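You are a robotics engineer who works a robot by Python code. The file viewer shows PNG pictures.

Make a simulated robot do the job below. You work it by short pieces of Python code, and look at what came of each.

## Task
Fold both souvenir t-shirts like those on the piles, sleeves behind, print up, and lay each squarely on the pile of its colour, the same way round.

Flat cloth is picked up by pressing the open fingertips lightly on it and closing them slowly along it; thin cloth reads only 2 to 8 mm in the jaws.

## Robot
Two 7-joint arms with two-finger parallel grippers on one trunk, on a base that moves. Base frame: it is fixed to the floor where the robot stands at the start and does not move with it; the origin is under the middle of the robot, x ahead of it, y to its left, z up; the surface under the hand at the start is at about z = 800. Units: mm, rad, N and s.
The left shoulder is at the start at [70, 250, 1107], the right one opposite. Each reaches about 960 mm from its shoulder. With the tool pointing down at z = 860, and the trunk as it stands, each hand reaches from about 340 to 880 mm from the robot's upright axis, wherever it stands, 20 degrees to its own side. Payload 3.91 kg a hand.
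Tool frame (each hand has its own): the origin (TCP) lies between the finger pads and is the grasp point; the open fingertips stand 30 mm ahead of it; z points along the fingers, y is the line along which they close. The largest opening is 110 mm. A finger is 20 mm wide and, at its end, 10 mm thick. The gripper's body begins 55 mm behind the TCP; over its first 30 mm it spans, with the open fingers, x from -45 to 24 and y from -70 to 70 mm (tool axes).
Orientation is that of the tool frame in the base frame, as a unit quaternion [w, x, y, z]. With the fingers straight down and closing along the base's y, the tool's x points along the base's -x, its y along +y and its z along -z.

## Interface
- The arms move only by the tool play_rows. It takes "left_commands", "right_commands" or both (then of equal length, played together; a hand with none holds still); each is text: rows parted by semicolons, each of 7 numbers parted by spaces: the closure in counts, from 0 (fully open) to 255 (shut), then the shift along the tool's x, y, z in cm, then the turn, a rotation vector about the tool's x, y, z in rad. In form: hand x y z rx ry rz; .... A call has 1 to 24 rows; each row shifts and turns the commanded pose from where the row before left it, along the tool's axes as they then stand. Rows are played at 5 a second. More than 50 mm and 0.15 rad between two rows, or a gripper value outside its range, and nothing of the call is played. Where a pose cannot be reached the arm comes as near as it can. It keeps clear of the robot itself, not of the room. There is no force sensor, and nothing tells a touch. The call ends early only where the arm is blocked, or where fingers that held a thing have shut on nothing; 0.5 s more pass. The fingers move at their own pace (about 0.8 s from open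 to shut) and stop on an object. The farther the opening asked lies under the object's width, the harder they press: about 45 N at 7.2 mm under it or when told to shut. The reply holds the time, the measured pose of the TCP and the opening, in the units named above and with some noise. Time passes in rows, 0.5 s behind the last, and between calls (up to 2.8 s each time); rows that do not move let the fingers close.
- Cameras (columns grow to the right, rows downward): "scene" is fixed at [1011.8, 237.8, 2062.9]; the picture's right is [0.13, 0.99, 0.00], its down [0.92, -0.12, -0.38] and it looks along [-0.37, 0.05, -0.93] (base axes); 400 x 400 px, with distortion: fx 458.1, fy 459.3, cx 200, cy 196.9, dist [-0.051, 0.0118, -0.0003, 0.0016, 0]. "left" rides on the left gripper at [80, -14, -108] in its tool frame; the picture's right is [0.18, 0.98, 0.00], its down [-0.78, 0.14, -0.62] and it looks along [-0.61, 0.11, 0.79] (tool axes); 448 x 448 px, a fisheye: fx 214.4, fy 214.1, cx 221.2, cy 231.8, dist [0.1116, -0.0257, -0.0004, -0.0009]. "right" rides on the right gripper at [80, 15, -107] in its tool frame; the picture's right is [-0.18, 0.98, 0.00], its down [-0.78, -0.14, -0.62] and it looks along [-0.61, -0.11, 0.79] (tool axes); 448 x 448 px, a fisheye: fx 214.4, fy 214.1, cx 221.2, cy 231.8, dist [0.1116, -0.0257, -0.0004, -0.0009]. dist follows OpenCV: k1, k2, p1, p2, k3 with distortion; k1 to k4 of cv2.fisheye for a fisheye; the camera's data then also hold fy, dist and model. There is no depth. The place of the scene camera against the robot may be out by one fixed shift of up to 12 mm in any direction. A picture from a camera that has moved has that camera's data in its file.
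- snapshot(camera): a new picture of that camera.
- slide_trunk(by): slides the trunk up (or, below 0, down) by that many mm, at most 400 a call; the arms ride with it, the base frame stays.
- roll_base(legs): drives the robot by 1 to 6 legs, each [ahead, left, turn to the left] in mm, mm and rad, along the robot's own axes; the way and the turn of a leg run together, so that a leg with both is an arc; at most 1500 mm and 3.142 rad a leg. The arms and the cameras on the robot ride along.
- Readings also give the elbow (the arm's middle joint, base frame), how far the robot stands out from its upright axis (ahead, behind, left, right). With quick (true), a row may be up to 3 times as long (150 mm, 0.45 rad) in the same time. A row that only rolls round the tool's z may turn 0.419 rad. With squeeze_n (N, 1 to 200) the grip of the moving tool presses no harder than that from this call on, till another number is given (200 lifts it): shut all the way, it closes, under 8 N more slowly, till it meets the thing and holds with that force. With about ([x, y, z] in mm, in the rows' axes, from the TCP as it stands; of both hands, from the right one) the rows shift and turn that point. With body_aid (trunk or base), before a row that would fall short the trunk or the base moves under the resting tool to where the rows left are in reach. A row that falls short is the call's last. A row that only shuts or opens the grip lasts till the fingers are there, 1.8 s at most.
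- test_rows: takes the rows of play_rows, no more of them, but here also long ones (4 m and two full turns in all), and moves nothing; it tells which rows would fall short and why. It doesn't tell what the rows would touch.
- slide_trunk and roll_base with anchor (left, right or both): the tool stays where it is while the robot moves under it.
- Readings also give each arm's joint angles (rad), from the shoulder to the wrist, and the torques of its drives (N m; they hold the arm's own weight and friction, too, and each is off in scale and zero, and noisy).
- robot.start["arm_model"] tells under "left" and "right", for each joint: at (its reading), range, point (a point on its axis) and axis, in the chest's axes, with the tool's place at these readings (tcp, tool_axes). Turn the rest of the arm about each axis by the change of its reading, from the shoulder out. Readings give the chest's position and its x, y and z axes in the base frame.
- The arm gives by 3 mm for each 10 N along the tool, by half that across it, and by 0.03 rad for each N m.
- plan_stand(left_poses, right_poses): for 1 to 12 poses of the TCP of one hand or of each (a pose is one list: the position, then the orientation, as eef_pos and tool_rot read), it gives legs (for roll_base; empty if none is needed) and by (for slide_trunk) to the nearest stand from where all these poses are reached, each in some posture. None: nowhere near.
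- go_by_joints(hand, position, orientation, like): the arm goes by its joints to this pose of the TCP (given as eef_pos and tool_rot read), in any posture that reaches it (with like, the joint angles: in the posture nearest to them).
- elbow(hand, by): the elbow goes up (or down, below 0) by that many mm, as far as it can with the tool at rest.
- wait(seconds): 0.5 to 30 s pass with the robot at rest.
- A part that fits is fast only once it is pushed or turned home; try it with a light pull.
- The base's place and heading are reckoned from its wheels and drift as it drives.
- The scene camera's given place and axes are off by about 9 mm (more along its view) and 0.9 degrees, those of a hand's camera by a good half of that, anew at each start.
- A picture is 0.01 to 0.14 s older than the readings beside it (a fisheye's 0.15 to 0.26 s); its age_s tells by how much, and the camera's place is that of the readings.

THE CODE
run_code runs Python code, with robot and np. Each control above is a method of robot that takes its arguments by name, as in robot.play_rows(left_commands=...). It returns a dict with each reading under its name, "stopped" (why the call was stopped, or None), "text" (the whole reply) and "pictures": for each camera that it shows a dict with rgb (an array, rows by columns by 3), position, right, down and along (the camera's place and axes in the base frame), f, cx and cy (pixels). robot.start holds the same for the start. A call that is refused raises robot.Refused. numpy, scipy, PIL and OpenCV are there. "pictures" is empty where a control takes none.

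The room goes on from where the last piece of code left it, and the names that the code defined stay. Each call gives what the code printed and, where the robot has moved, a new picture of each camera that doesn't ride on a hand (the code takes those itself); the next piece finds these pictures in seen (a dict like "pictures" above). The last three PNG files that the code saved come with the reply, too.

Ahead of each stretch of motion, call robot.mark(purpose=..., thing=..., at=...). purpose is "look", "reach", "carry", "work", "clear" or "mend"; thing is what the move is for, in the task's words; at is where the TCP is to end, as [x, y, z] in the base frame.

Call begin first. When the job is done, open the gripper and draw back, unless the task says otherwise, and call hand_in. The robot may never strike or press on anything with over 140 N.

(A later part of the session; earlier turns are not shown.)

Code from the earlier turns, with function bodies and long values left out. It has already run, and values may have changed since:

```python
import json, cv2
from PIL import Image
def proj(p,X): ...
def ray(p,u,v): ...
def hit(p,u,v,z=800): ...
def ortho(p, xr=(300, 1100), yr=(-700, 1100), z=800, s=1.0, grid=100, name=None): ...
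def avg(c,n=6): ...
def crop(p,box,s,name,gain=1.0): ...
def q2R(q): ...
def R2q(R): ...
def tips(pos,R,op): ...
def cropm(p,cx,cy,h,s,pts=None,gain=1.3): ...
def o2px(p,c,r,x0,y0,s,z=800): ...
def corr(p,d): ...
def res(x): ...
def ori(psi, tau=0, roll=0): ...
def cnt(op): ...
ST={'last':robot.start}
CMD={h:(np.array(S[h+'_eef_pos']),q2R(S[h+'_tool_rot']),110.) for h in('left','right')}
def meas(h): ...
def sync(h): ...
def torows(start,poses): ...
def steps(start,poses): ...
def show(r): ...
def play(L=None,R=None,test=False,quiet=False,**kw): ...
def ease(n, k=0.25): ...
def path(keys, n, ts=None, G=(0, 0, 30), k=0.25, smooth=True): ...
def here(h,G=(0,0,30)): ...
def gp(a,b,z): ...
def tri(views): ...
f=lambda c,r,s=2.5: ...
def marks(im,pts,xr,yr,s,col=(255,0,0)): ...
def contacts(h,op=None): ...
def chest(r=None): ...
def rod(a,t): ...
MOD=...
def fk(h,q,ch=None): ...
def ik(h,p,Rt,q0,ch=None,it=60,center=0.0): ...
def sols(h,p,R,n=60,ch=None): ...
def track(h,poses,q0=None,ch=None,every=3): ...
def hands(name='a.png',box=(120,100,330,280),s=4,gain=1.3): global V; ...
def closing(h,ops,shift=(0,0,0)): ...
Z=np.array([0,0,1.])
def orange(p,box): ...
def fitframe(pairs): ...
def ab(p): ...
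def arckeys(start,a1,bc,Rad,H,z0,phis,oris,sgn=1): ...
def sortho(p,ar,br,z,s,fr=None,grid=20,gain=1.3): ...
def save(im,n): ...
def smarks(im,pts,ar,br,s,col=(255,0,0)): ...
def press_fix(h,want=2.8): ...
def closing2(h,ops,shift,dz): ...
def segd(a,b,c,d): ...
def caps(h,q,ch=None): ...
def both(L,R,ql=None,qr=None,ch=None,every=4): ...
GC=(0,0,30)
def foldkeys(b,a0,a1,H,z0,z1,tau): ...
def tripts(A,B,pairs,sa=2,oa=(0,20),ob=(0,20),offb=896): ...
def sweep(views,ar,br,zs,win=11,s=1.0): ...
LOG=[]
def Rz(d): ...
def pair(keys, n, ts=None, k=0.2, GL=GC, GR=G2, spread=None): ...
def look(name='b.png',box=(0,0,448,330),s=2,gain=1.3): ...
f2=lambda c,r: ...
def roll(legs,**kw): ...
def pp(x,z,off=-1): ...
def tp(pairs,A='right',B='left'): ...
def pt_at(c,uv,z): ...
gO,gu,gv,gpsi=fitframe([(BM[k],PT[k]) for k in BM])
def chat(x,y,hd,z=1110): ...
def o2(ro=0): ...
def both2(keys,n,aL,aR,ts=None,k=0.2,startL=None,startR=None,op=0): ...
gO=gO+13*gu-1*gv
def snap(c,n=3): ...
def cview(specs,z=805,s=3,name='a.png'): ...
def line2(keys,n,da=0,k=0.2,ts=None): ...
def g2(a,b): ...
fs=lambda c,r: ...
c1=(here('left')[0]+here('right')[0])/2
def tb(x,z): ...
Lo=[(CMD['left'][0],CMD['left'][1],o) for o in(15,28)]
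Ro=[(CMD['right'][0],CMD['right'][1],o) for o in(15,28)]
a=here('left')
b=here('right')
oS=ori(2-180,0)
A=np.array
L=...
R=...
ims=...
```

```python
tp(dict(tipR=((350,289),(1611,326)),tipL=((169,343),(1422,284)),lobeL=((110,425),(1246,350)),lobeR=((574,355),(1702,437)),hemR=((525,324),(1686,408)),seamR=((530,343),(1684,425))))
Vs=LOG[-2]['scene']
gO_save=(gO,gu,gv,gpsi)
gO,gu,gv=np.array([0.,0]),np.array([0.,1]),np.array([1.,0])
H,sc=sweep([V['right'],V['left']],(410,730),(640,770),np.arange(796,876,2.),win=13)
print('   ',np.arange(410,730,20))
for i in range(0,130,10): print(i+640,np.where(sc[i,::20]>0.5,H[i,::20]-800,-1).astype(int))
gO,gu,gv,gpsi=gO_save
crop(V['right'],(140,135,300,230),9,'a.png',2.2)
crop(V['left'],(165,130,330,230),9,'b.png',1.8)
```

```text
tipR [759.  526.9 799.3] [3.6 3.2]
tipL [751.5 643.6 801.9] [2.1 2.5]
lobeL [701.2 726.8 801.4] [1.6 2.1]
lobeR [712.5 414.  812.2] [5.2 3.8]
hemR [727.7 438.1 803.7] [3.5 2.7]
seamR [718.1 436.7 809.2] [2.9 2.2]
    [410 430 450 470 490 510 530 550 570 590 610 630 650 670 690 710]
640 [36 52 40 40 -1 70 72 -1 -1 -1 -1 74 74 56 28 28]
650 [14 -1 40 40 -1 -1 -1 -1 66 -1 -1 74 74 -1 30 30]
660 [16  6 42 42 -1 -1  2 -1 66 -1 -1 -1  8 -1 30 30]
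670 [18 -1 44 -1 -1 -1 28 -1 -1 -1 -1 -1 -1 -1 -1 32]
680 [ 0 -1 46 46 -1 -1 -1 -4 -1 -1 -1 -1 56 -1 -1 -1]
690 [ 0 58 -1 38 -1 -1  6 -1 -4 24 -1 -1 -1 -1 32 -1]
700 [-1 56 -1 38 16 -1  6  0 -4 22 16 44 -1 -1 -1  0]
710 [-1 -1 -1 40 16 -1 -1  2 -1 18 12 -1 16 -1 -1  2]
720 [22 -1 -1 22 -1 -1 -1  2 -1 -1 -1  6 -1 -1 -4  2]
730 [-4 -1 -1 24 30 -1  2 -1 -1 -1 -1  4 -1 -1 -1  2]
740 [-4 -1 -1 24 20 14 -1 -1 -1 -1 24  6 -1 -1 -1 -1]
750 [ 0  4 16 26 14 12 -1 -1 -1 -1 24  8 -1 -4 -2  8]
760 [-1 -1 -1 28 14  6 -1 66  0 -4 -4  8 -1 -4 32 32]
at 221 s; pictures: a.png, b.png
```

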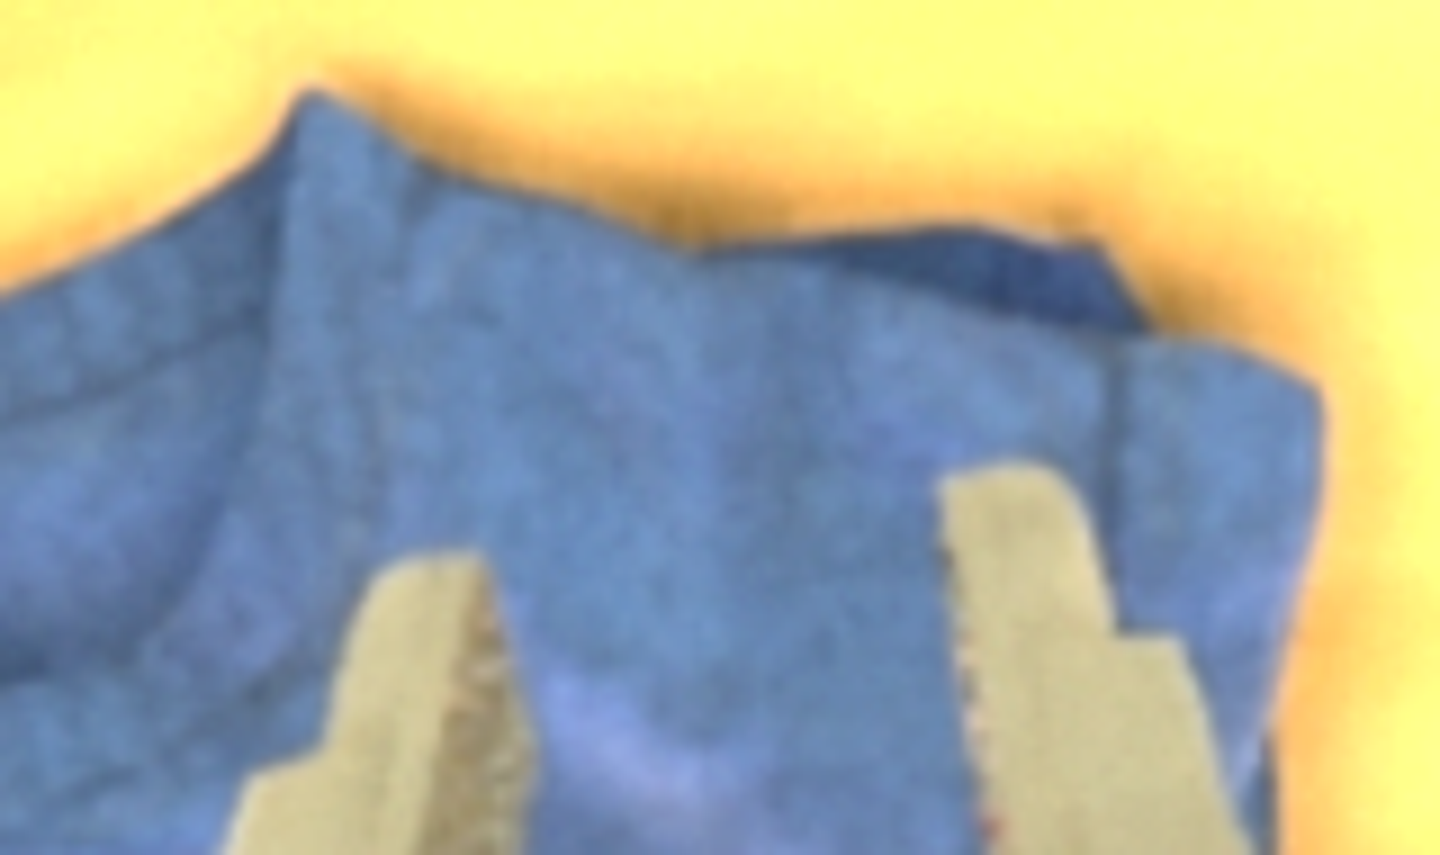

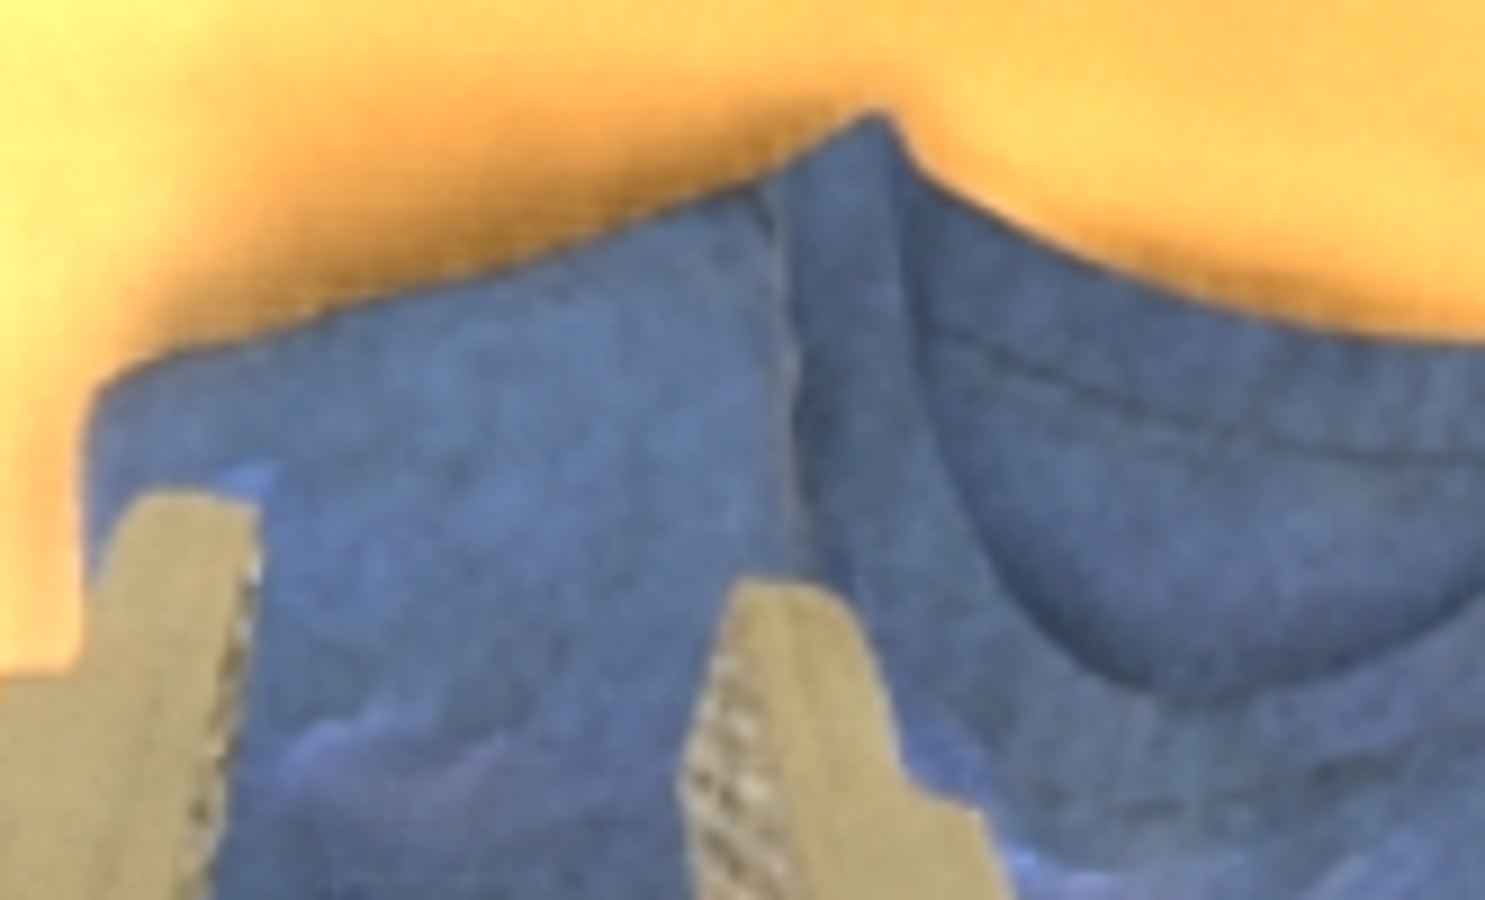

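```python
oLt=ori(-180+20,0); oRt=ori(-180-20,0)
print(oLt[:,1],oRt[:,1])
pl=A([738,658,801.]); pr=A([744,510,803.5])
L=path([here('left'),(pl+[0,3,35],oLt,33),(pl+[0,0,12],oLt,33),(pl,oLt,33)],8,ts=[0,3,4,4.8],k=0.1)
R=path([here('right'),(pr+[0,-3,35],oRt,33),(pr+[0,0,12],oRt,33),(pr,oRt,33)],8,ts=[0,3,4,4.8],k=0.1)
play(L,R,test=True)
def boxpts(p,Rr):
    g=np.array([[x,y,z] for x in np.linspace(-26,24,6) for y in np.linspace(-60,60,13) for z in(-55,-85,-115)]+[[-45,y,z] for y in(-22,0,22) for z in(-55,-85)]); return p+g@Rr.T
def gap(l,r): return np.linalg.norm(boxpts(*l[:2])[:,None]-boxpts(*r[:2])[None],axis=2).min()
print(gap(L[-1],R[-1]))
ims=[marks(ortho(V[c],(660,800),(440,720),806,3,20),list(tips(L[-1][0],oLt,33))+list(tips(R[-1][0],oRt,33)),(660,800),(440,720),3) for c in('right','left')]
save(np.clip(np.hstack(ims)*1.5,0,255).astype(np.uint8),'a.png')
```

```text
[ 0.342 -0.94   0.   ] [-0.342 -0.94   0.   ]
{'left': array([15.409,  0.067]), 'right': array([15.39 ,  0.081])} 8
every row is in reach
18.623014026188795
at 221 s; pictures: scene, a.png
```

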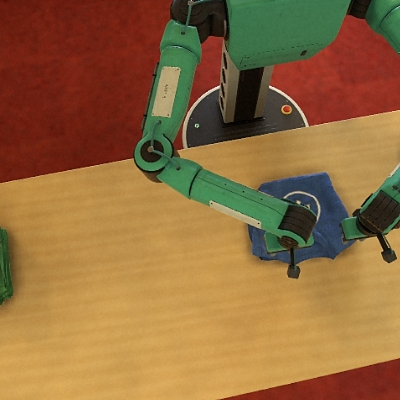

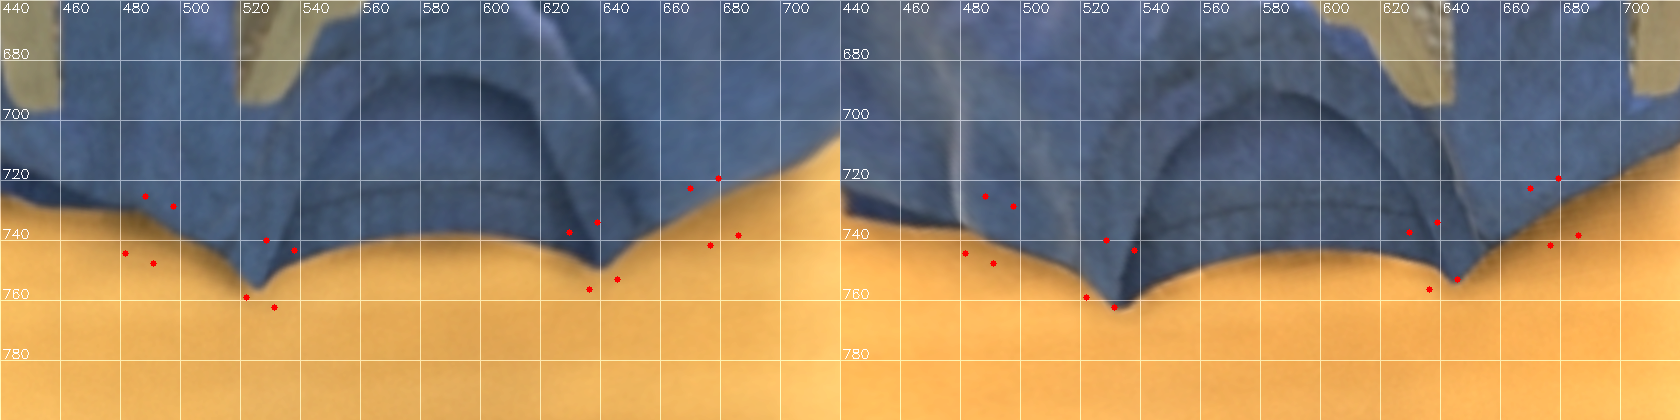

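```python
import inspect
print(pl,pr)
look()
```

```text
[738. 658. 801.] [744.  510.  803.5]
at 221 s; pictures: b.png
```

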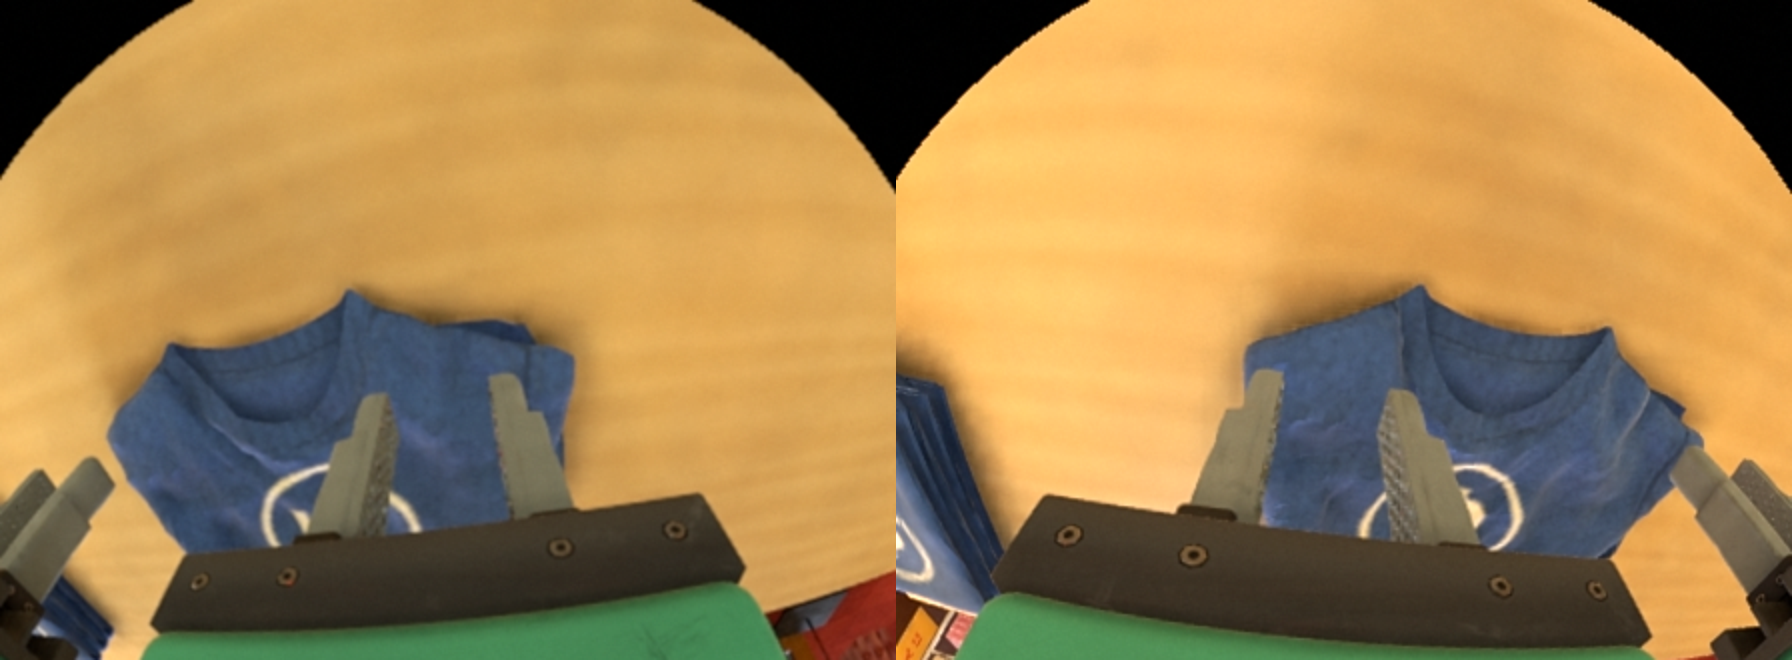

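```python
sc=snap('scene')
a=ortho(V['left'],(620,800),(380,780),806,s=3.5,grid=20)
b=ortho(V['right'],(620,800),(380,780),806,s=3.5,grid=20)
def foot(im,p,Rm,op,xr,yr,s,col=(255,0,0)):
    for sg in(-1,1):
        pts=[p+Rm@A([x,sg*(op/2+y),0]) for x,y in((-10,0),(10,0),(10,10),(-10,10))]
        pp=np.array([[(q[1]-yr[0])*s,(q[0]-xr[0])*s] for q in pts]).astype(np.int32)
        cv2.polylines(im,[pp],True,col,1)
for im in (a,b):
    foot(im,pl,oLt,33,(620,800),(380,780),3.5); foot(im,pr,oRt,33,(620,800),(380,780),3.5)
Image.fromarray(np.clip(np.vstack([a,b])*1.3,0,255).astype(np.uint8)).save('a.png')
ortho(sc,(300,1100),(250,1250),803,s=1.2,name='c.png')
```

```text
at 221 s; pictures: a.png, c.png
```

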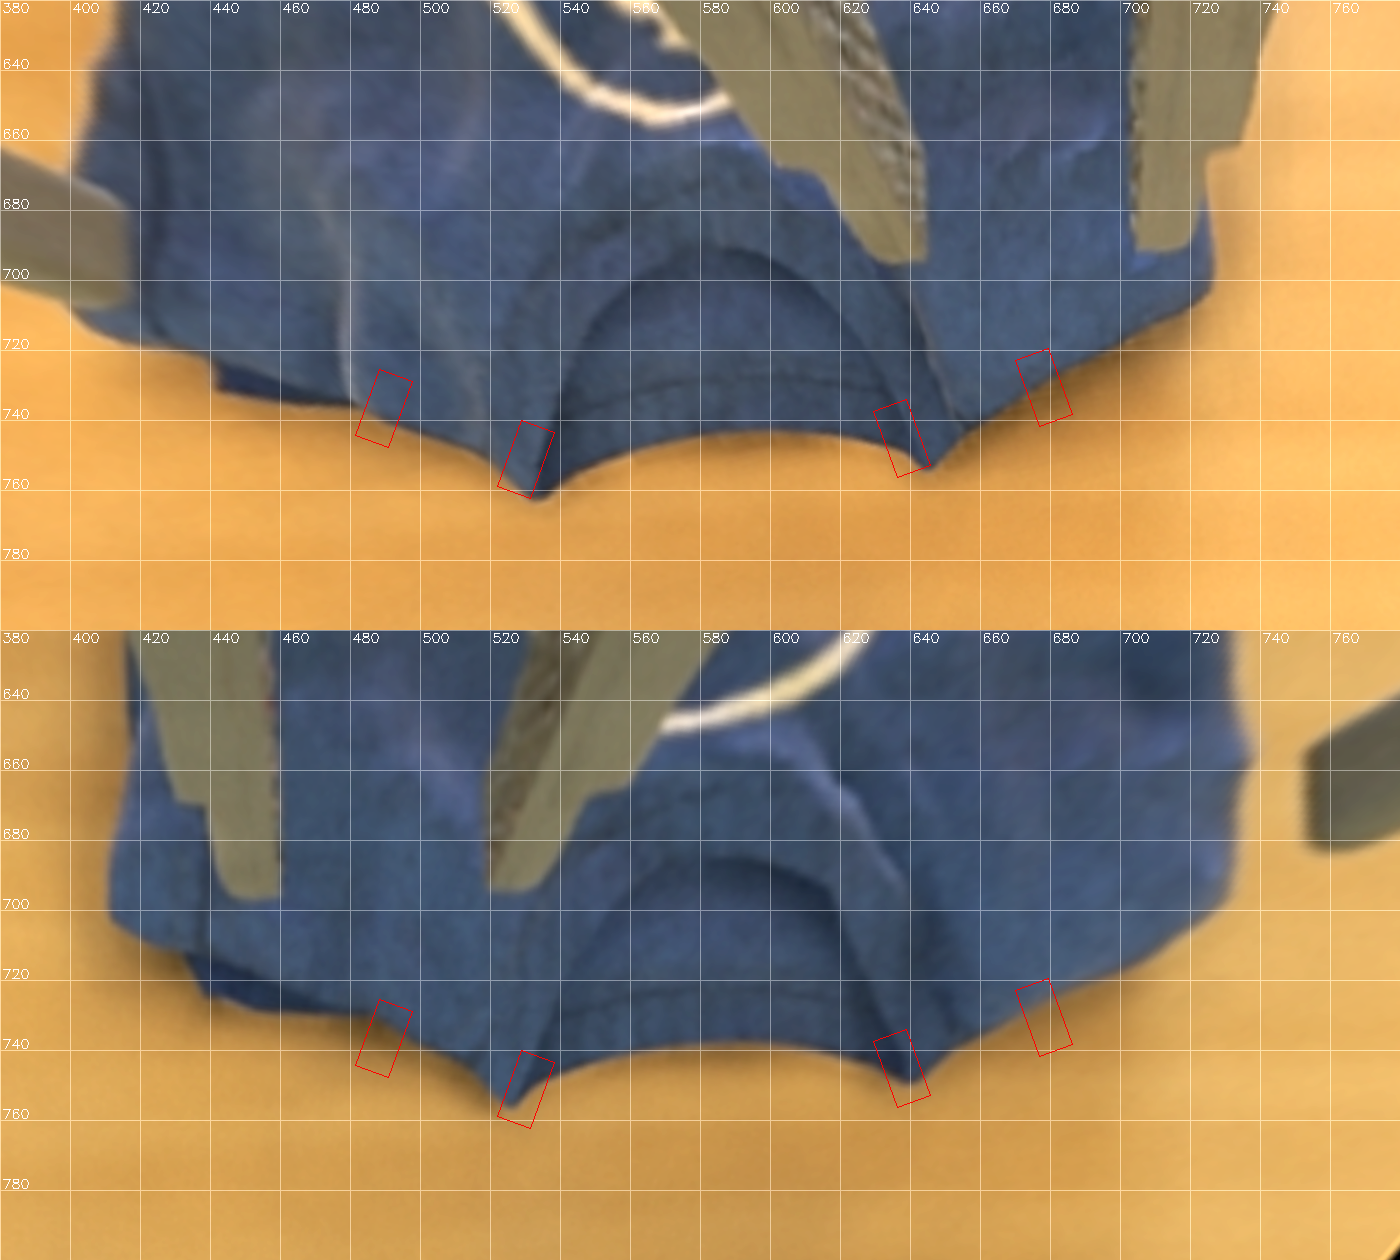

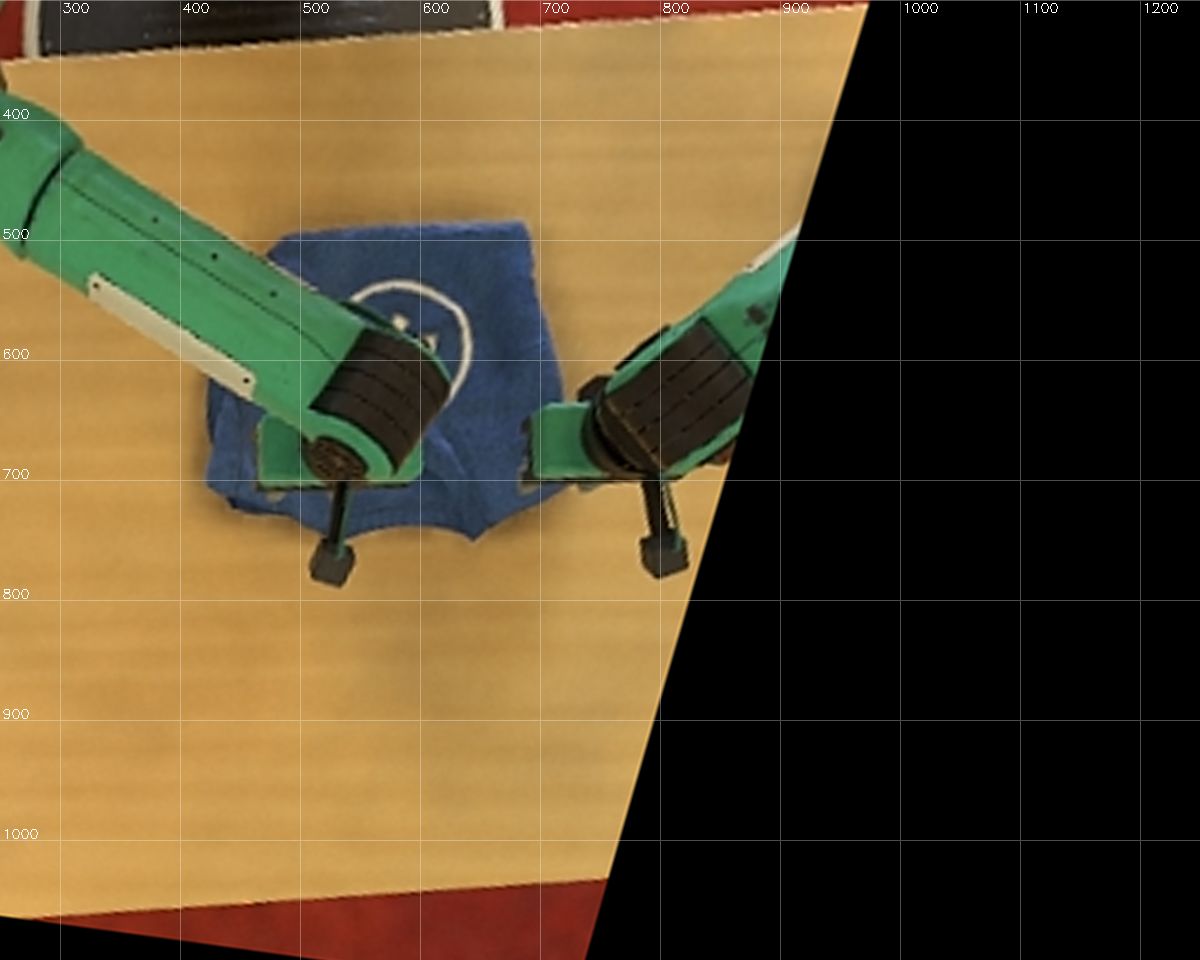

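```python
pl=A([736,655.5,801.]); pr=A([742,512.5,803.5])
L=path([here('left'),(pl+Z*25,oLt,33),(pl,oLt,33)],8,ts=[0,0.65,1])
R=path([here('right'),(pr+Z*25,oRt,33),(pr,oRt,33)],8,ts=[0,0.65,1])
print([round(gap(l,r),1) for l,r in zip(L,R)])
both(L,R,every=3)
play(L,R,test=True)
```

```text
[np.float64(71.6), np.float64(50.0), np.float64(30.8), np.float64(18.3), np.float64(14.0), np.float64(14.1), np.float64(14.1), np.float64(14.0)]
0 [ 1.6   0.3  -1.64  1.23  1.62 -1.52 -2.23] [ 1.47  0.43 -1.42  1.33 -1.69  1.65  0.96] [np.float64(0.0), np.float64(0.0)] 27 ('body', 'body')
1 [ 1.58  0.28 -1.64  1.19  1.6  -1.5  -2.17] [ 1.48  0.4  -1.48  1.29 -1.67  1.6   1.04] [np.float64(0.0), np.float64(0.0)] 7 ('body', 'body')
2 [ 1.56  0.25 -1.64  1.16  1.59 -1.49 -2.1 ] [ 1.49  0.38 -1.53  1.26 -1.65  1.56  1.12] [np.float64(0.0), np.float64(0.0)] -10 ('body', 'body')
3 [ 1.53  0.23 -1.64  1.13  1.57 -1.48 -2.03] [ 1.49  0.36 -1.56  1.23 -1.64  1.53  1.2 ] [np.float64(0.0), np.float64(0.0)] -21 ('body', 'body')
4 [ 1.51  0.22 -1.64  1.12  1.56 -1.47 -1.96] [ 1.49  0.35 -1.59  1.22 -1.63  1.5   1.29] [np.float64(0.0), np.float64(0.0)] -24 ('body', 'body')
5 [ 1.49  0.22 -1.64  1.11  1.54 -1.46 -1.97] [ 1.49  0.35 -1.62  1.21 -1.62  1.47  1.29] [np.float64(0.0), np.float64(0.0)] -24 ('body', 'body')
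6 [ 1.48  0.22 -1.63  1.11  1.53 -1.45 -1.97] [ 1.48  0.35 -1.64  1.21 -1.62  1.45  1.29] [np.float64(0.0), np.float64(0.0)] -24 ('body', 'body')
7 [ 1.47  0.22 -1.63  1.1   1.52 -1.45 -1.97] [ 1.49  0.35 -1.65  1.21 -1.61  1.44  1.29] [np.float64(0.0), np.float64(0.0)] -24 ('body', 'body')
{'left': array([16.821,  0.073]), 'right': array([16.595,  0.09 ])} 8
every row is in reach
at 221 s; pictures: scene
```

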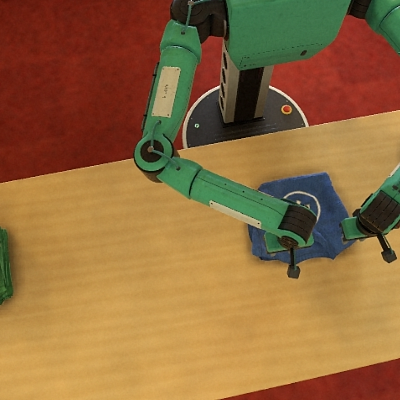

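```python
robot.mark(purpose="mend",thing="blue t-shirt (take it by the shoulders to open the flared fold)",at=list(map(float,pl+Z*30)))
r=play(L,R)
print([press_fix(h,3.2) for h in('left','right')])
look()
a=ortho(V['left'],(660,800),(560,760),803,s=4,grid=20)
b=ortho(V['right'],(660,800),(420,620),803,s=4,grid=20)
save(np.clip(np.hstack([b,a])*1.3,0,255).astype(np.uint8),'a.png')
```

```text
t 223.2 stopped None
left [736.8 654.1 833.2] err [ 0.8 -1.4  2.2] rot [ 0.006  0.001 -0.001] open 33.1 
   q [1.513, 0.208, -1.698, 1.11, 1.578, -1.422, -1.96] tq [21.75, -0.85, 7.07, -0.66, 0.1, -0.07, 0.03] elb [472.0, 911.1, 1080.9]
right [742.2 512.3 836.6] err [ 0.2 -0.2  3.1] rot [0.001 0.004 0.001] open 32.7 
   q [1.342, 0.349, -1.379, 1.223, -1.812, 1.599, 1.269] tq [20.85, -0.65, 6.53, 2.53, -0.71, 0.17, 0.3] elb [499.2, 229.0, 1024.0]
[np.float64(-0.9999999999999547), np.float64(-0.10000000000009113)]
at 223 s; pictures: scene, b.png, a.png
```

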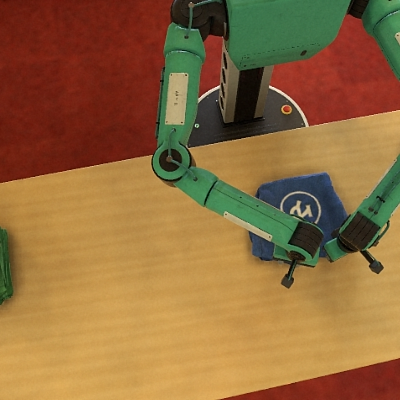

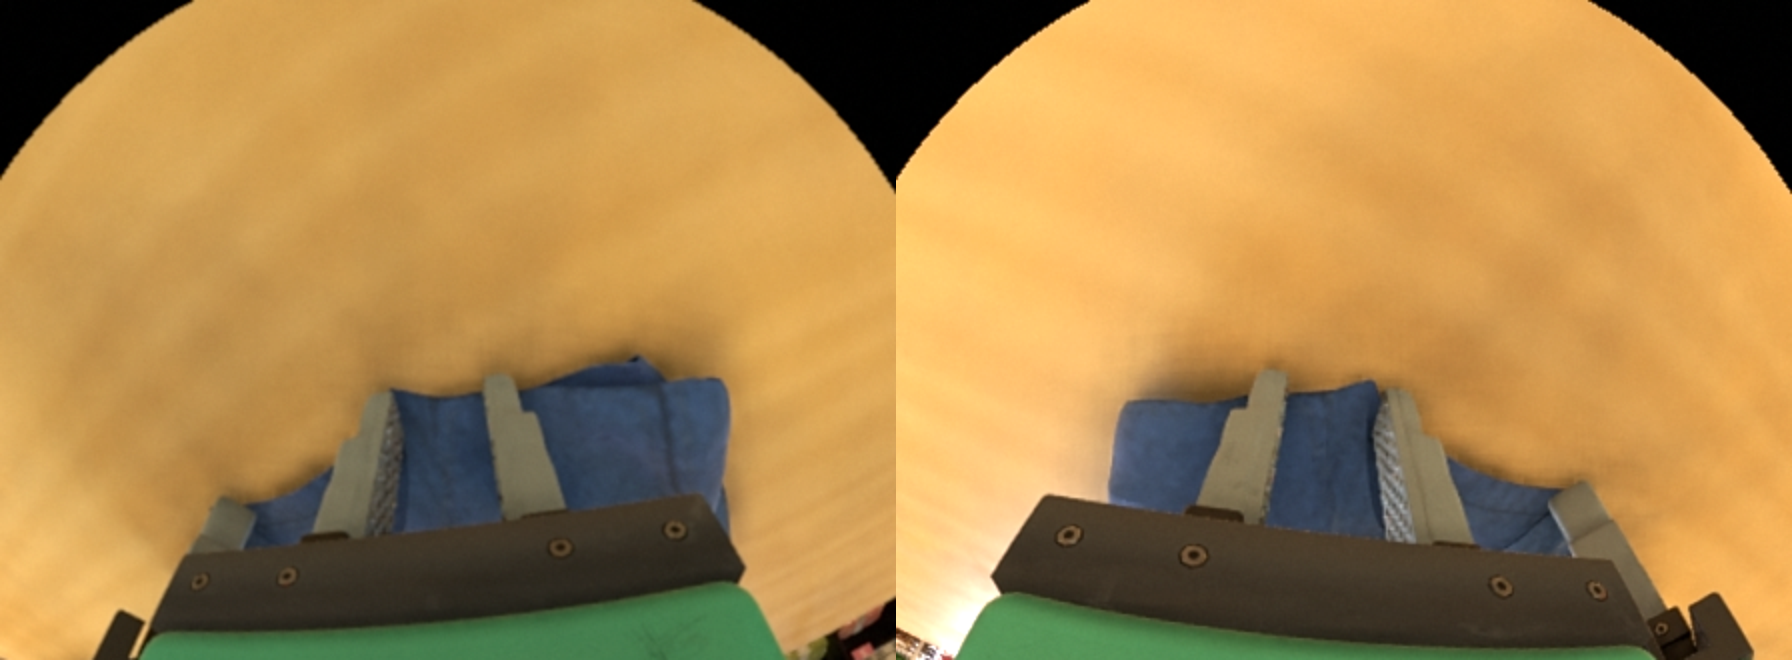

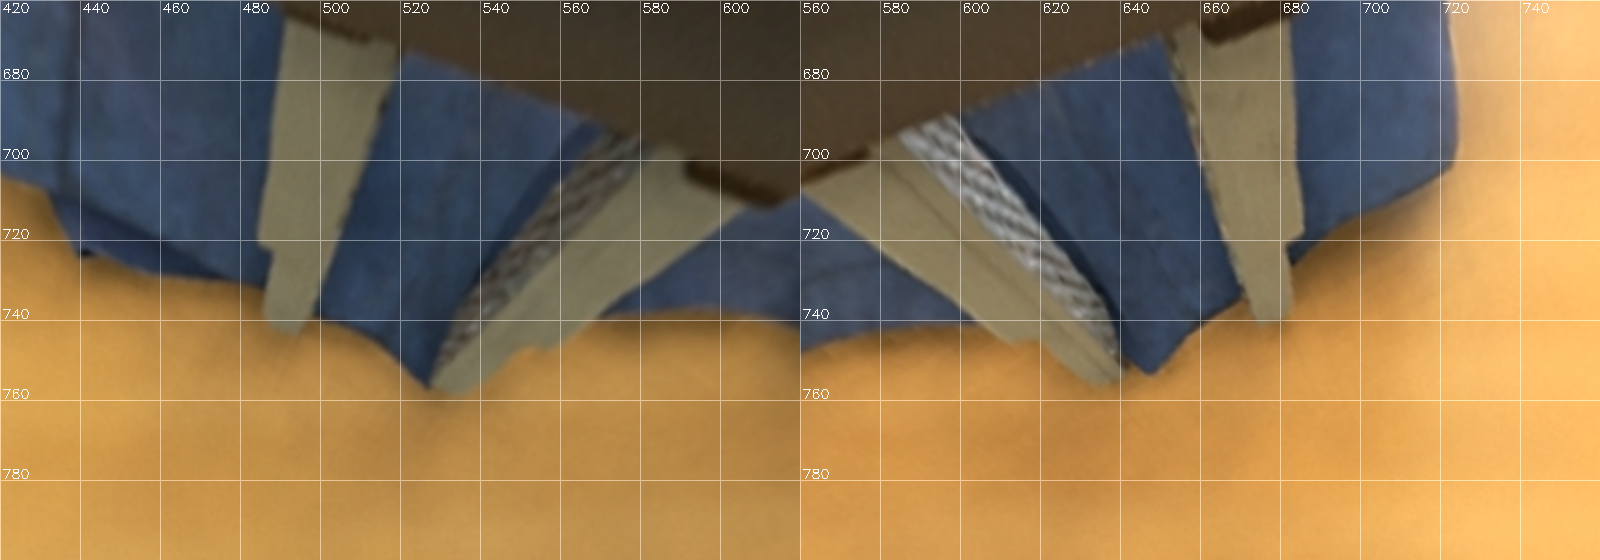

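```python
ops=[27,21,15,8,0,0]
L=closing2('left',ops,(0,0,0),-0.8); R=closing2('right',ops,(0,0,0),0)
r=play(L,R)
```

```text
t 225.4 stopped None
left [736.2 654.1 832.6] err [ 0.2 -1.4  2.4] rot [ 0.006  0.001 -0.003] open 3.0 
   q [1.513, 0.209, -1.698, 1.114, 1.574, -1.421, -1.958] tq [21.05, 2.26, 6.69, -0.72, -0.33, -0.19, 0.04] elb [471.0, 911.0, 1081.0]
right [742.2 512.6 837. ] err [0.2 0.1 3.5] rot [ 0.002 -0.     0.001] open 2.7 
   q [1.342, 0.351, -1.379, 1.227, -1.813, 1.597, 1.271] tq [20.17, 2.61, 6.67, 1.86, -0.74, 0.48, 0.25] elb [499.2, 229.0, 1024.0]
at 225 s; pictures: scene
```

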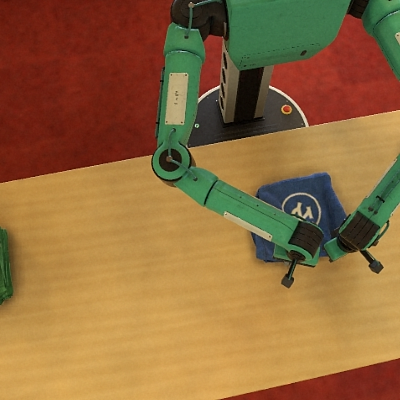

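```python
c0=(here('left')[0]+here('right')[0])/2; print(c0)
L,R=pair([(c0+A([-5,0,50]),0),(c0+A([-28,0,115]),0)],7,GR=GC)
robot.mark(purpose="mend",thing="blue t-shirt (lift by the shoulders so that it unfolds)",at=list(map(float,L[-1][0])))
r=play(L,R)
look(box=(0,0,448,400))
crop(snap('scene'),(200,130,400,330),5,'c.png',1.3)
```

```text
[739.   584.   801.85]
t 227.2 stopped None
left [707.8 654.1 946.2] err [-0.2 -1.4  1. ] rot [ 0.006  0.001 -0.003] open 3.0 
   q [1.658, 0.276, -1.625, 1.276, 1.653, -1.567, -1.869] tq [21.68, 0.8, 8.16, -1.68, -0.16, -0.28, 0.01] elb [463.9, 937.0, 1139.7]
right [713.2 512.2 949.9] err [-0.8 -0.3  1.4] rot [0.    0.    0.001] open 2.7 
   q [1.47, 0.394, -1.311, 1.375, -1.712, 1.765, 1.372] tq [23.13, 1.68, 9.26, 1.86, -0.61, 0.52, 0.3] elb [502.1, 212.0, 1073.9]
at 227 s; pictures: scene, b.png, c.png
```

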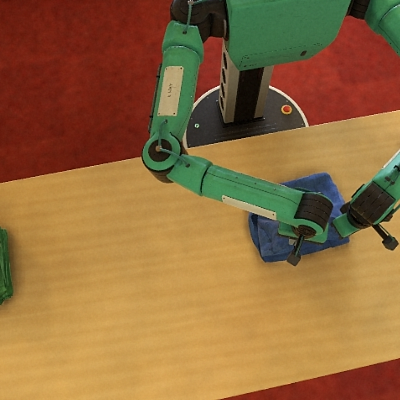

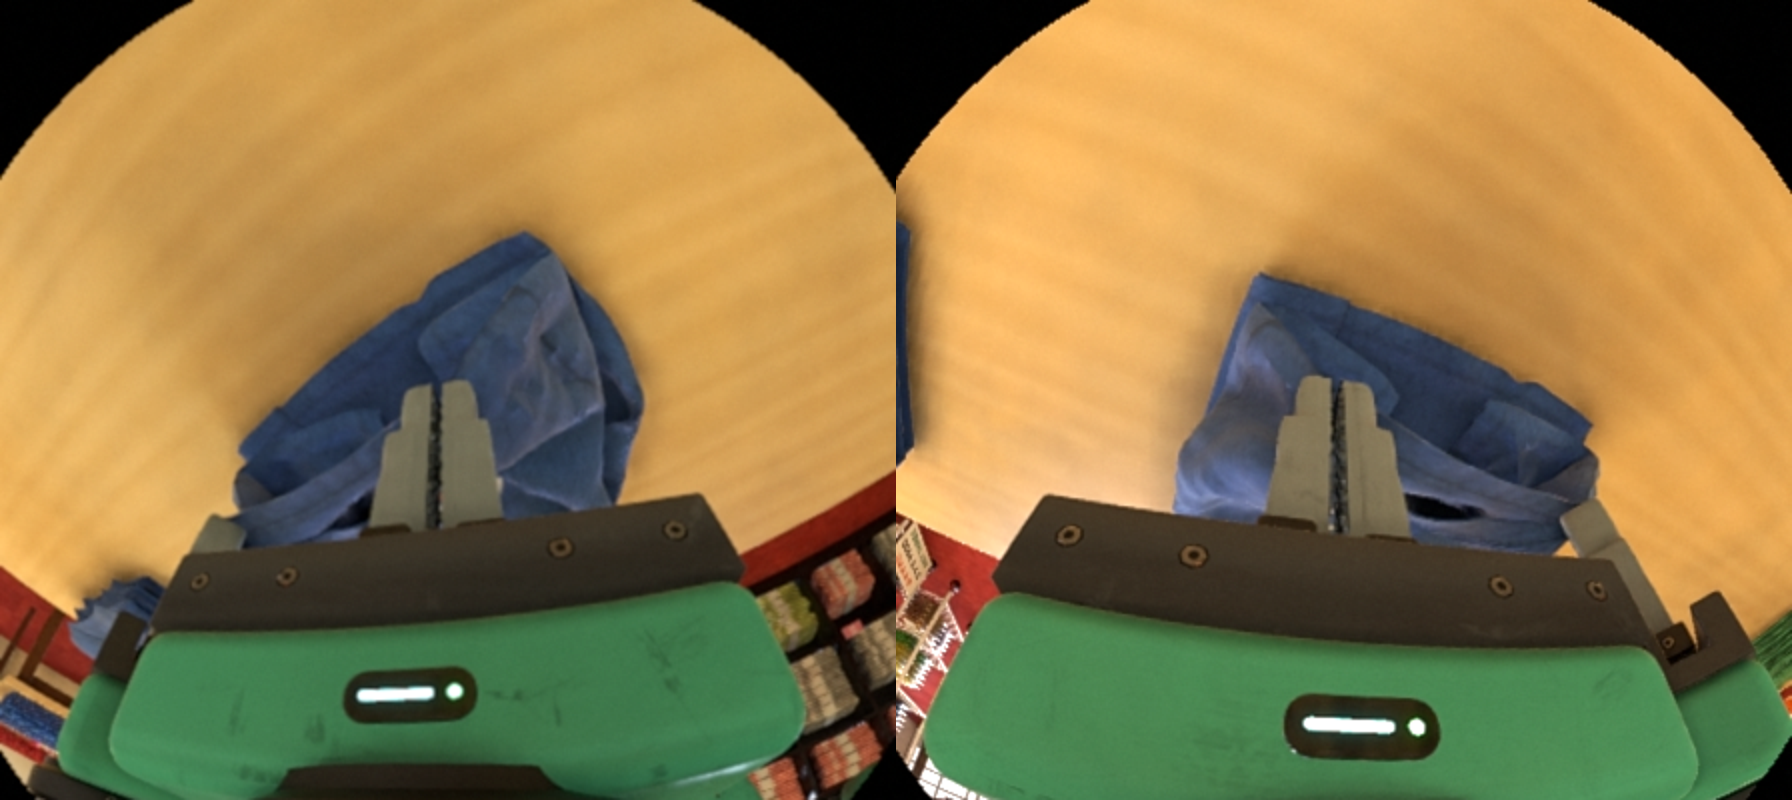

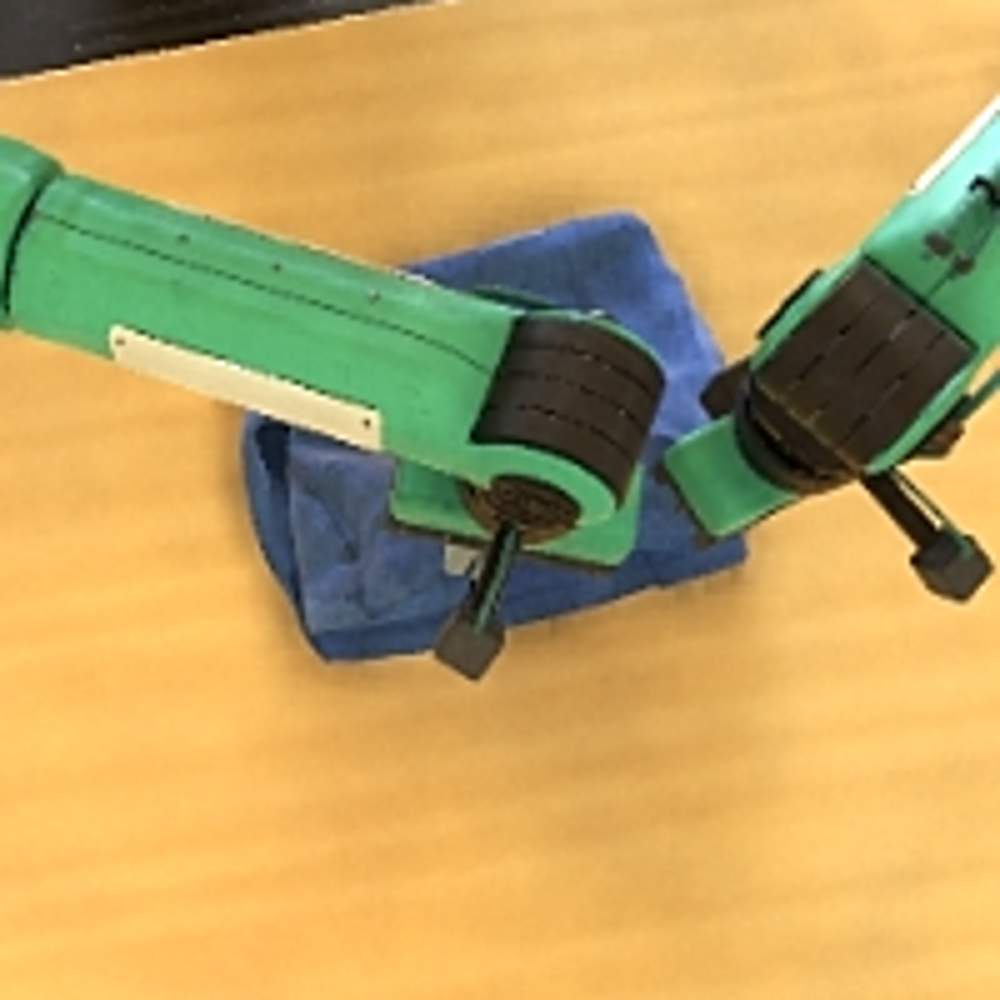

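```python
c0=(here('left')[0]+here('right')[0])/2; print(c0, here('left')[0]-here('right')[0])
for h in ('left','right'): print(MOD[h]['rg'].round(2).tolist())
keys=[((660,570,1030),0),((660,520,1200),12),((675,440,1310),50),((689,375,1320),94)]
L,R=pair(keys,20,GR=GC)
print(steps(CMD['left'],L),steps(CMD['right'],R))
for dz in (0,150):
    print('dz',dz); both(L,R,ch=(A([35.9,565.3,1106+dz]),Rz(4.1)),every=100) if False else None
def both2(L,R,ch,ql=None,qr=None,every=3):
    q={'left':np.array(ql if ql is not None else ST['last']['left_joint angles']),'right':np.array(qr if qr is not None else ST['last']['right_joint angles'])}
    for i,(a,b) in enumerate(zip(L,R)):
        es=[];el=[]
        for h,t in(('left',a),('right',b)):
            q[h],e,er,pts=ik(h,t[0],t[1],q[h],ch,it=22,center=0.05); es.append(round(float(e+er*200),1)); el.append(pts[3].round())
        A_=caps('left',q['left'],ch);B=caps('right',q['right'],ch)
        d=min((segd(A_[m][0],A_[m][1],B[n][0],B[n][1])-A_[m][2]-B[n][2],m,n) for m in A_ for n in B if not(m=='body' and n=='body'))
        if i%every==0 or i==len(L)-1: print(i,q['left'].round(2),q['right'].round(2),es,round(d[0]),d[1:],el[0],el[1])
    return q['left'],q['right']
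for dz in (0,150):
    print('dz',dz); both2(L,R,(A([35.9,565.3,1106+dz]),Rz(4.1)))
play(L,R,test=True)
```

```text
[711.   584.   916.85] [ -6.  143.   -3.3]
[[-1.15, 2.97], [-0.4, 2.57], [-2.57, 2.57], [0.03, 2.51], [-2.86, 2.86], [-2.01, 2.01], [-3.0, 3.0]]
[[-1.15, 2.97], [-0.4, 2.57], [-2.57, 2.57], [0.03, 2.51], [-2.86, 2.86], [-2.01, 2.01], [-3.0, 3.0]]
[38.292  0.192] [38.195  0.192]
dz 0
dz 150
dz 0
0 [ 1.66  0.29 -1.62  1.29  1.67 -1.57 -1.87] [ 1.52  0.4  -1.39  1.38 -1.64  1.72  1.39] [0.0, 0.0] 17 ('wrist', 'body') [ 464.  939. 1143.] [ 505.  207. 1093.]
3 [ 1.79  0.32 -1.6   1.41  1.77 -1.64 -1.77] [ 1.75  0.47 -1.54  1.51 -1.41  1.7   1.47] [0.0, 0.0] 17 ('wrist', 'body') [ 452.  951. 1192.] [ 490.  181. 1174.]
6 [ 1.96  0.24 -1.59  1.29  1.92 -1.74 -1.74] [ 2.    0.47 -1.64  1.41 -1.21  1.75  1.33] [0.0, 0.0] 17 ('wrist', 'body') [ 441.  919. 1257.] [ 465.  180. 1256.]
9 [ 2.12  0.11 -1.6   1.08  2.05 -1.85 -1.61] [ 2.18  0.43 -1.74  1.2  -1.09  1.86  0.98] [0.0, 0.0] 17 ('wrist', 'body') [ 423.  864. 1316.] [ 437.  191. 1315.]
12 [ 2.24 -0.12 -1.6   0.73  2.12 -1.98 -1.29] [ 2.27  0.3  -1.85  0.81 -1.04  1.99  0.32] [0.0, 0.0] 17 ('wrist', 'body') [ 398.  771. 1352.] [ 426.  238. 1351.]
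15 [ 2.35 -0.39 -1.93  0.36  2.46 -2.   -0.92] [ 2.32  0.08 -2.53  0.4  -0.53  2.   -0.54] [11.5, 0.0] -3 ('wrist', 'fore') [ 359.  666. 1357.] [ 423.  321. 1368.]
18 [ 2.24 -0.39 -1.37  0.46  1.94 -2.   -0.27] [ 2.3   0.06 -2.56  0.34 -0.52  2.   -1.03] [59.7, 11.5] -37 ('body', 'fore') [ 377.  666. 1335.] [ 429.  325. 1361.]
19 [ 2.22 -0.39 -1.33  0.47  1.9  -2.   -0.2 ] [ 2.3   0.06 -2.56  0.34 -0.52  2.   -1.09] [66.9, 11.9] -41 ('body', 'fore') [ 380.  667. 1332.] [ 429.  325. 1361.]
dz 150
0 [ 1.46  0.27 -1.7   1.25  1.52 -1.39 -1.87] [ 1.32  0.39 -1.45  1.34 -1.8   1.54  1.36] [0.0, 0.0] 17 ('wrist', 'body') [ 466.  932. 1213.] [ 495.  210. 1164.]
3 [ 1.55  0.33 -1.64  1.45  1.57 -1.49 -1.74] [ 1.49  0.48 -1.54  1.55 -1.64  1.57  1.48] [0.0, 0.0] 17 ('wrist', 'body') [ 460.  956. 1250.] [ 493.  176. 1227.]
6 [ 1.71  0.29 -1.6   1.44  1.71 -1.6  -1.66] [ 1.71  0.53 -1.59  1.56 -1.45  1.63  1.4 ] [0.0, 0.0] 17 ('wrist', 'body') [ 461.  940. 1314.] [ 484.  159. 1307.]
9 [ 1.88  0.2  -1.59  1.35  1.87 -1.68 -1.47] [ 1.92  0.55 -1.65  1.47 -1.28  1.7   1.11] [0.0, 0.0] 17 ('wrist', 'body') [ 456.  903. 1380.] [ 464.  151. 1375.]
12 [ 2.03  0.04 -1.59  1.17  2.   -1.74 -1.08] [ 2.05  0.51 -1.72  1.23 -1.2   1.8   0.54] [0.0, 0.0] 17 ('wrist', 'body') [ 442.  838. 1436.] [ 451.  164. 1421.]
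15 [ 2.09 -0.17 -1.6   0.94  2.06 -1.77 -0.59] [ 2.09  0.45 -1.78  1.03 -1.18  1.83 -0.12] [0.0, 0.0] 17 ('wrist', 'body') [ 429.  755. 1451.] [ 453.  185. 1435.]
18 [ 2.08 -0.39 -1.57  0.63  2.02 -1.83 -0.2 ] [ 2.09  0.42 -1.82  0.95 -1.17  1.83 -0.63] [1.9, 0.0] -23 ('wrist', 'fore') [ 411.  669. 1435.] [ 456.  198. 1439.]
19 [ 2.06 -0.39 -1.5   0.64  1.95 -1.83 -0.12] [ 2.1   0.41 -1.83  0.95 -1.16  1.83 -0.7 ] [10.2, 0.0] -24 ('wrist', 'fore') [ 415.  669. 1428.] [ 455.  199. 1440.]
{'left': array([38.292,  0.192]), 'right': array([38.195,  0.192])} 20
left hand would fall short: row 15, 16, 17, 18, 19, 20 (row 15: the arm would meet the robot's body; short by 13.0 mm and 0.087 rad; no clear posture reaches the last pose from here; it does with the base 100.0 mm ahead and 0.0 to the left and the trunk moved by 150.0; with body_aid the robot looks for a place from which the rows are in reach)
right hand would fall short: row 17, 18, 19, 20 (row 17: joint 3, 6 at its end (1 is at the shoulder); short by 4.0 mm and 0.052 rad; the last pose is in reach with the trunk moved by 150.0 mm; with body_aid the robot looks for a place from which the rows are in reach)
at 227 s; pictures: scene
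```

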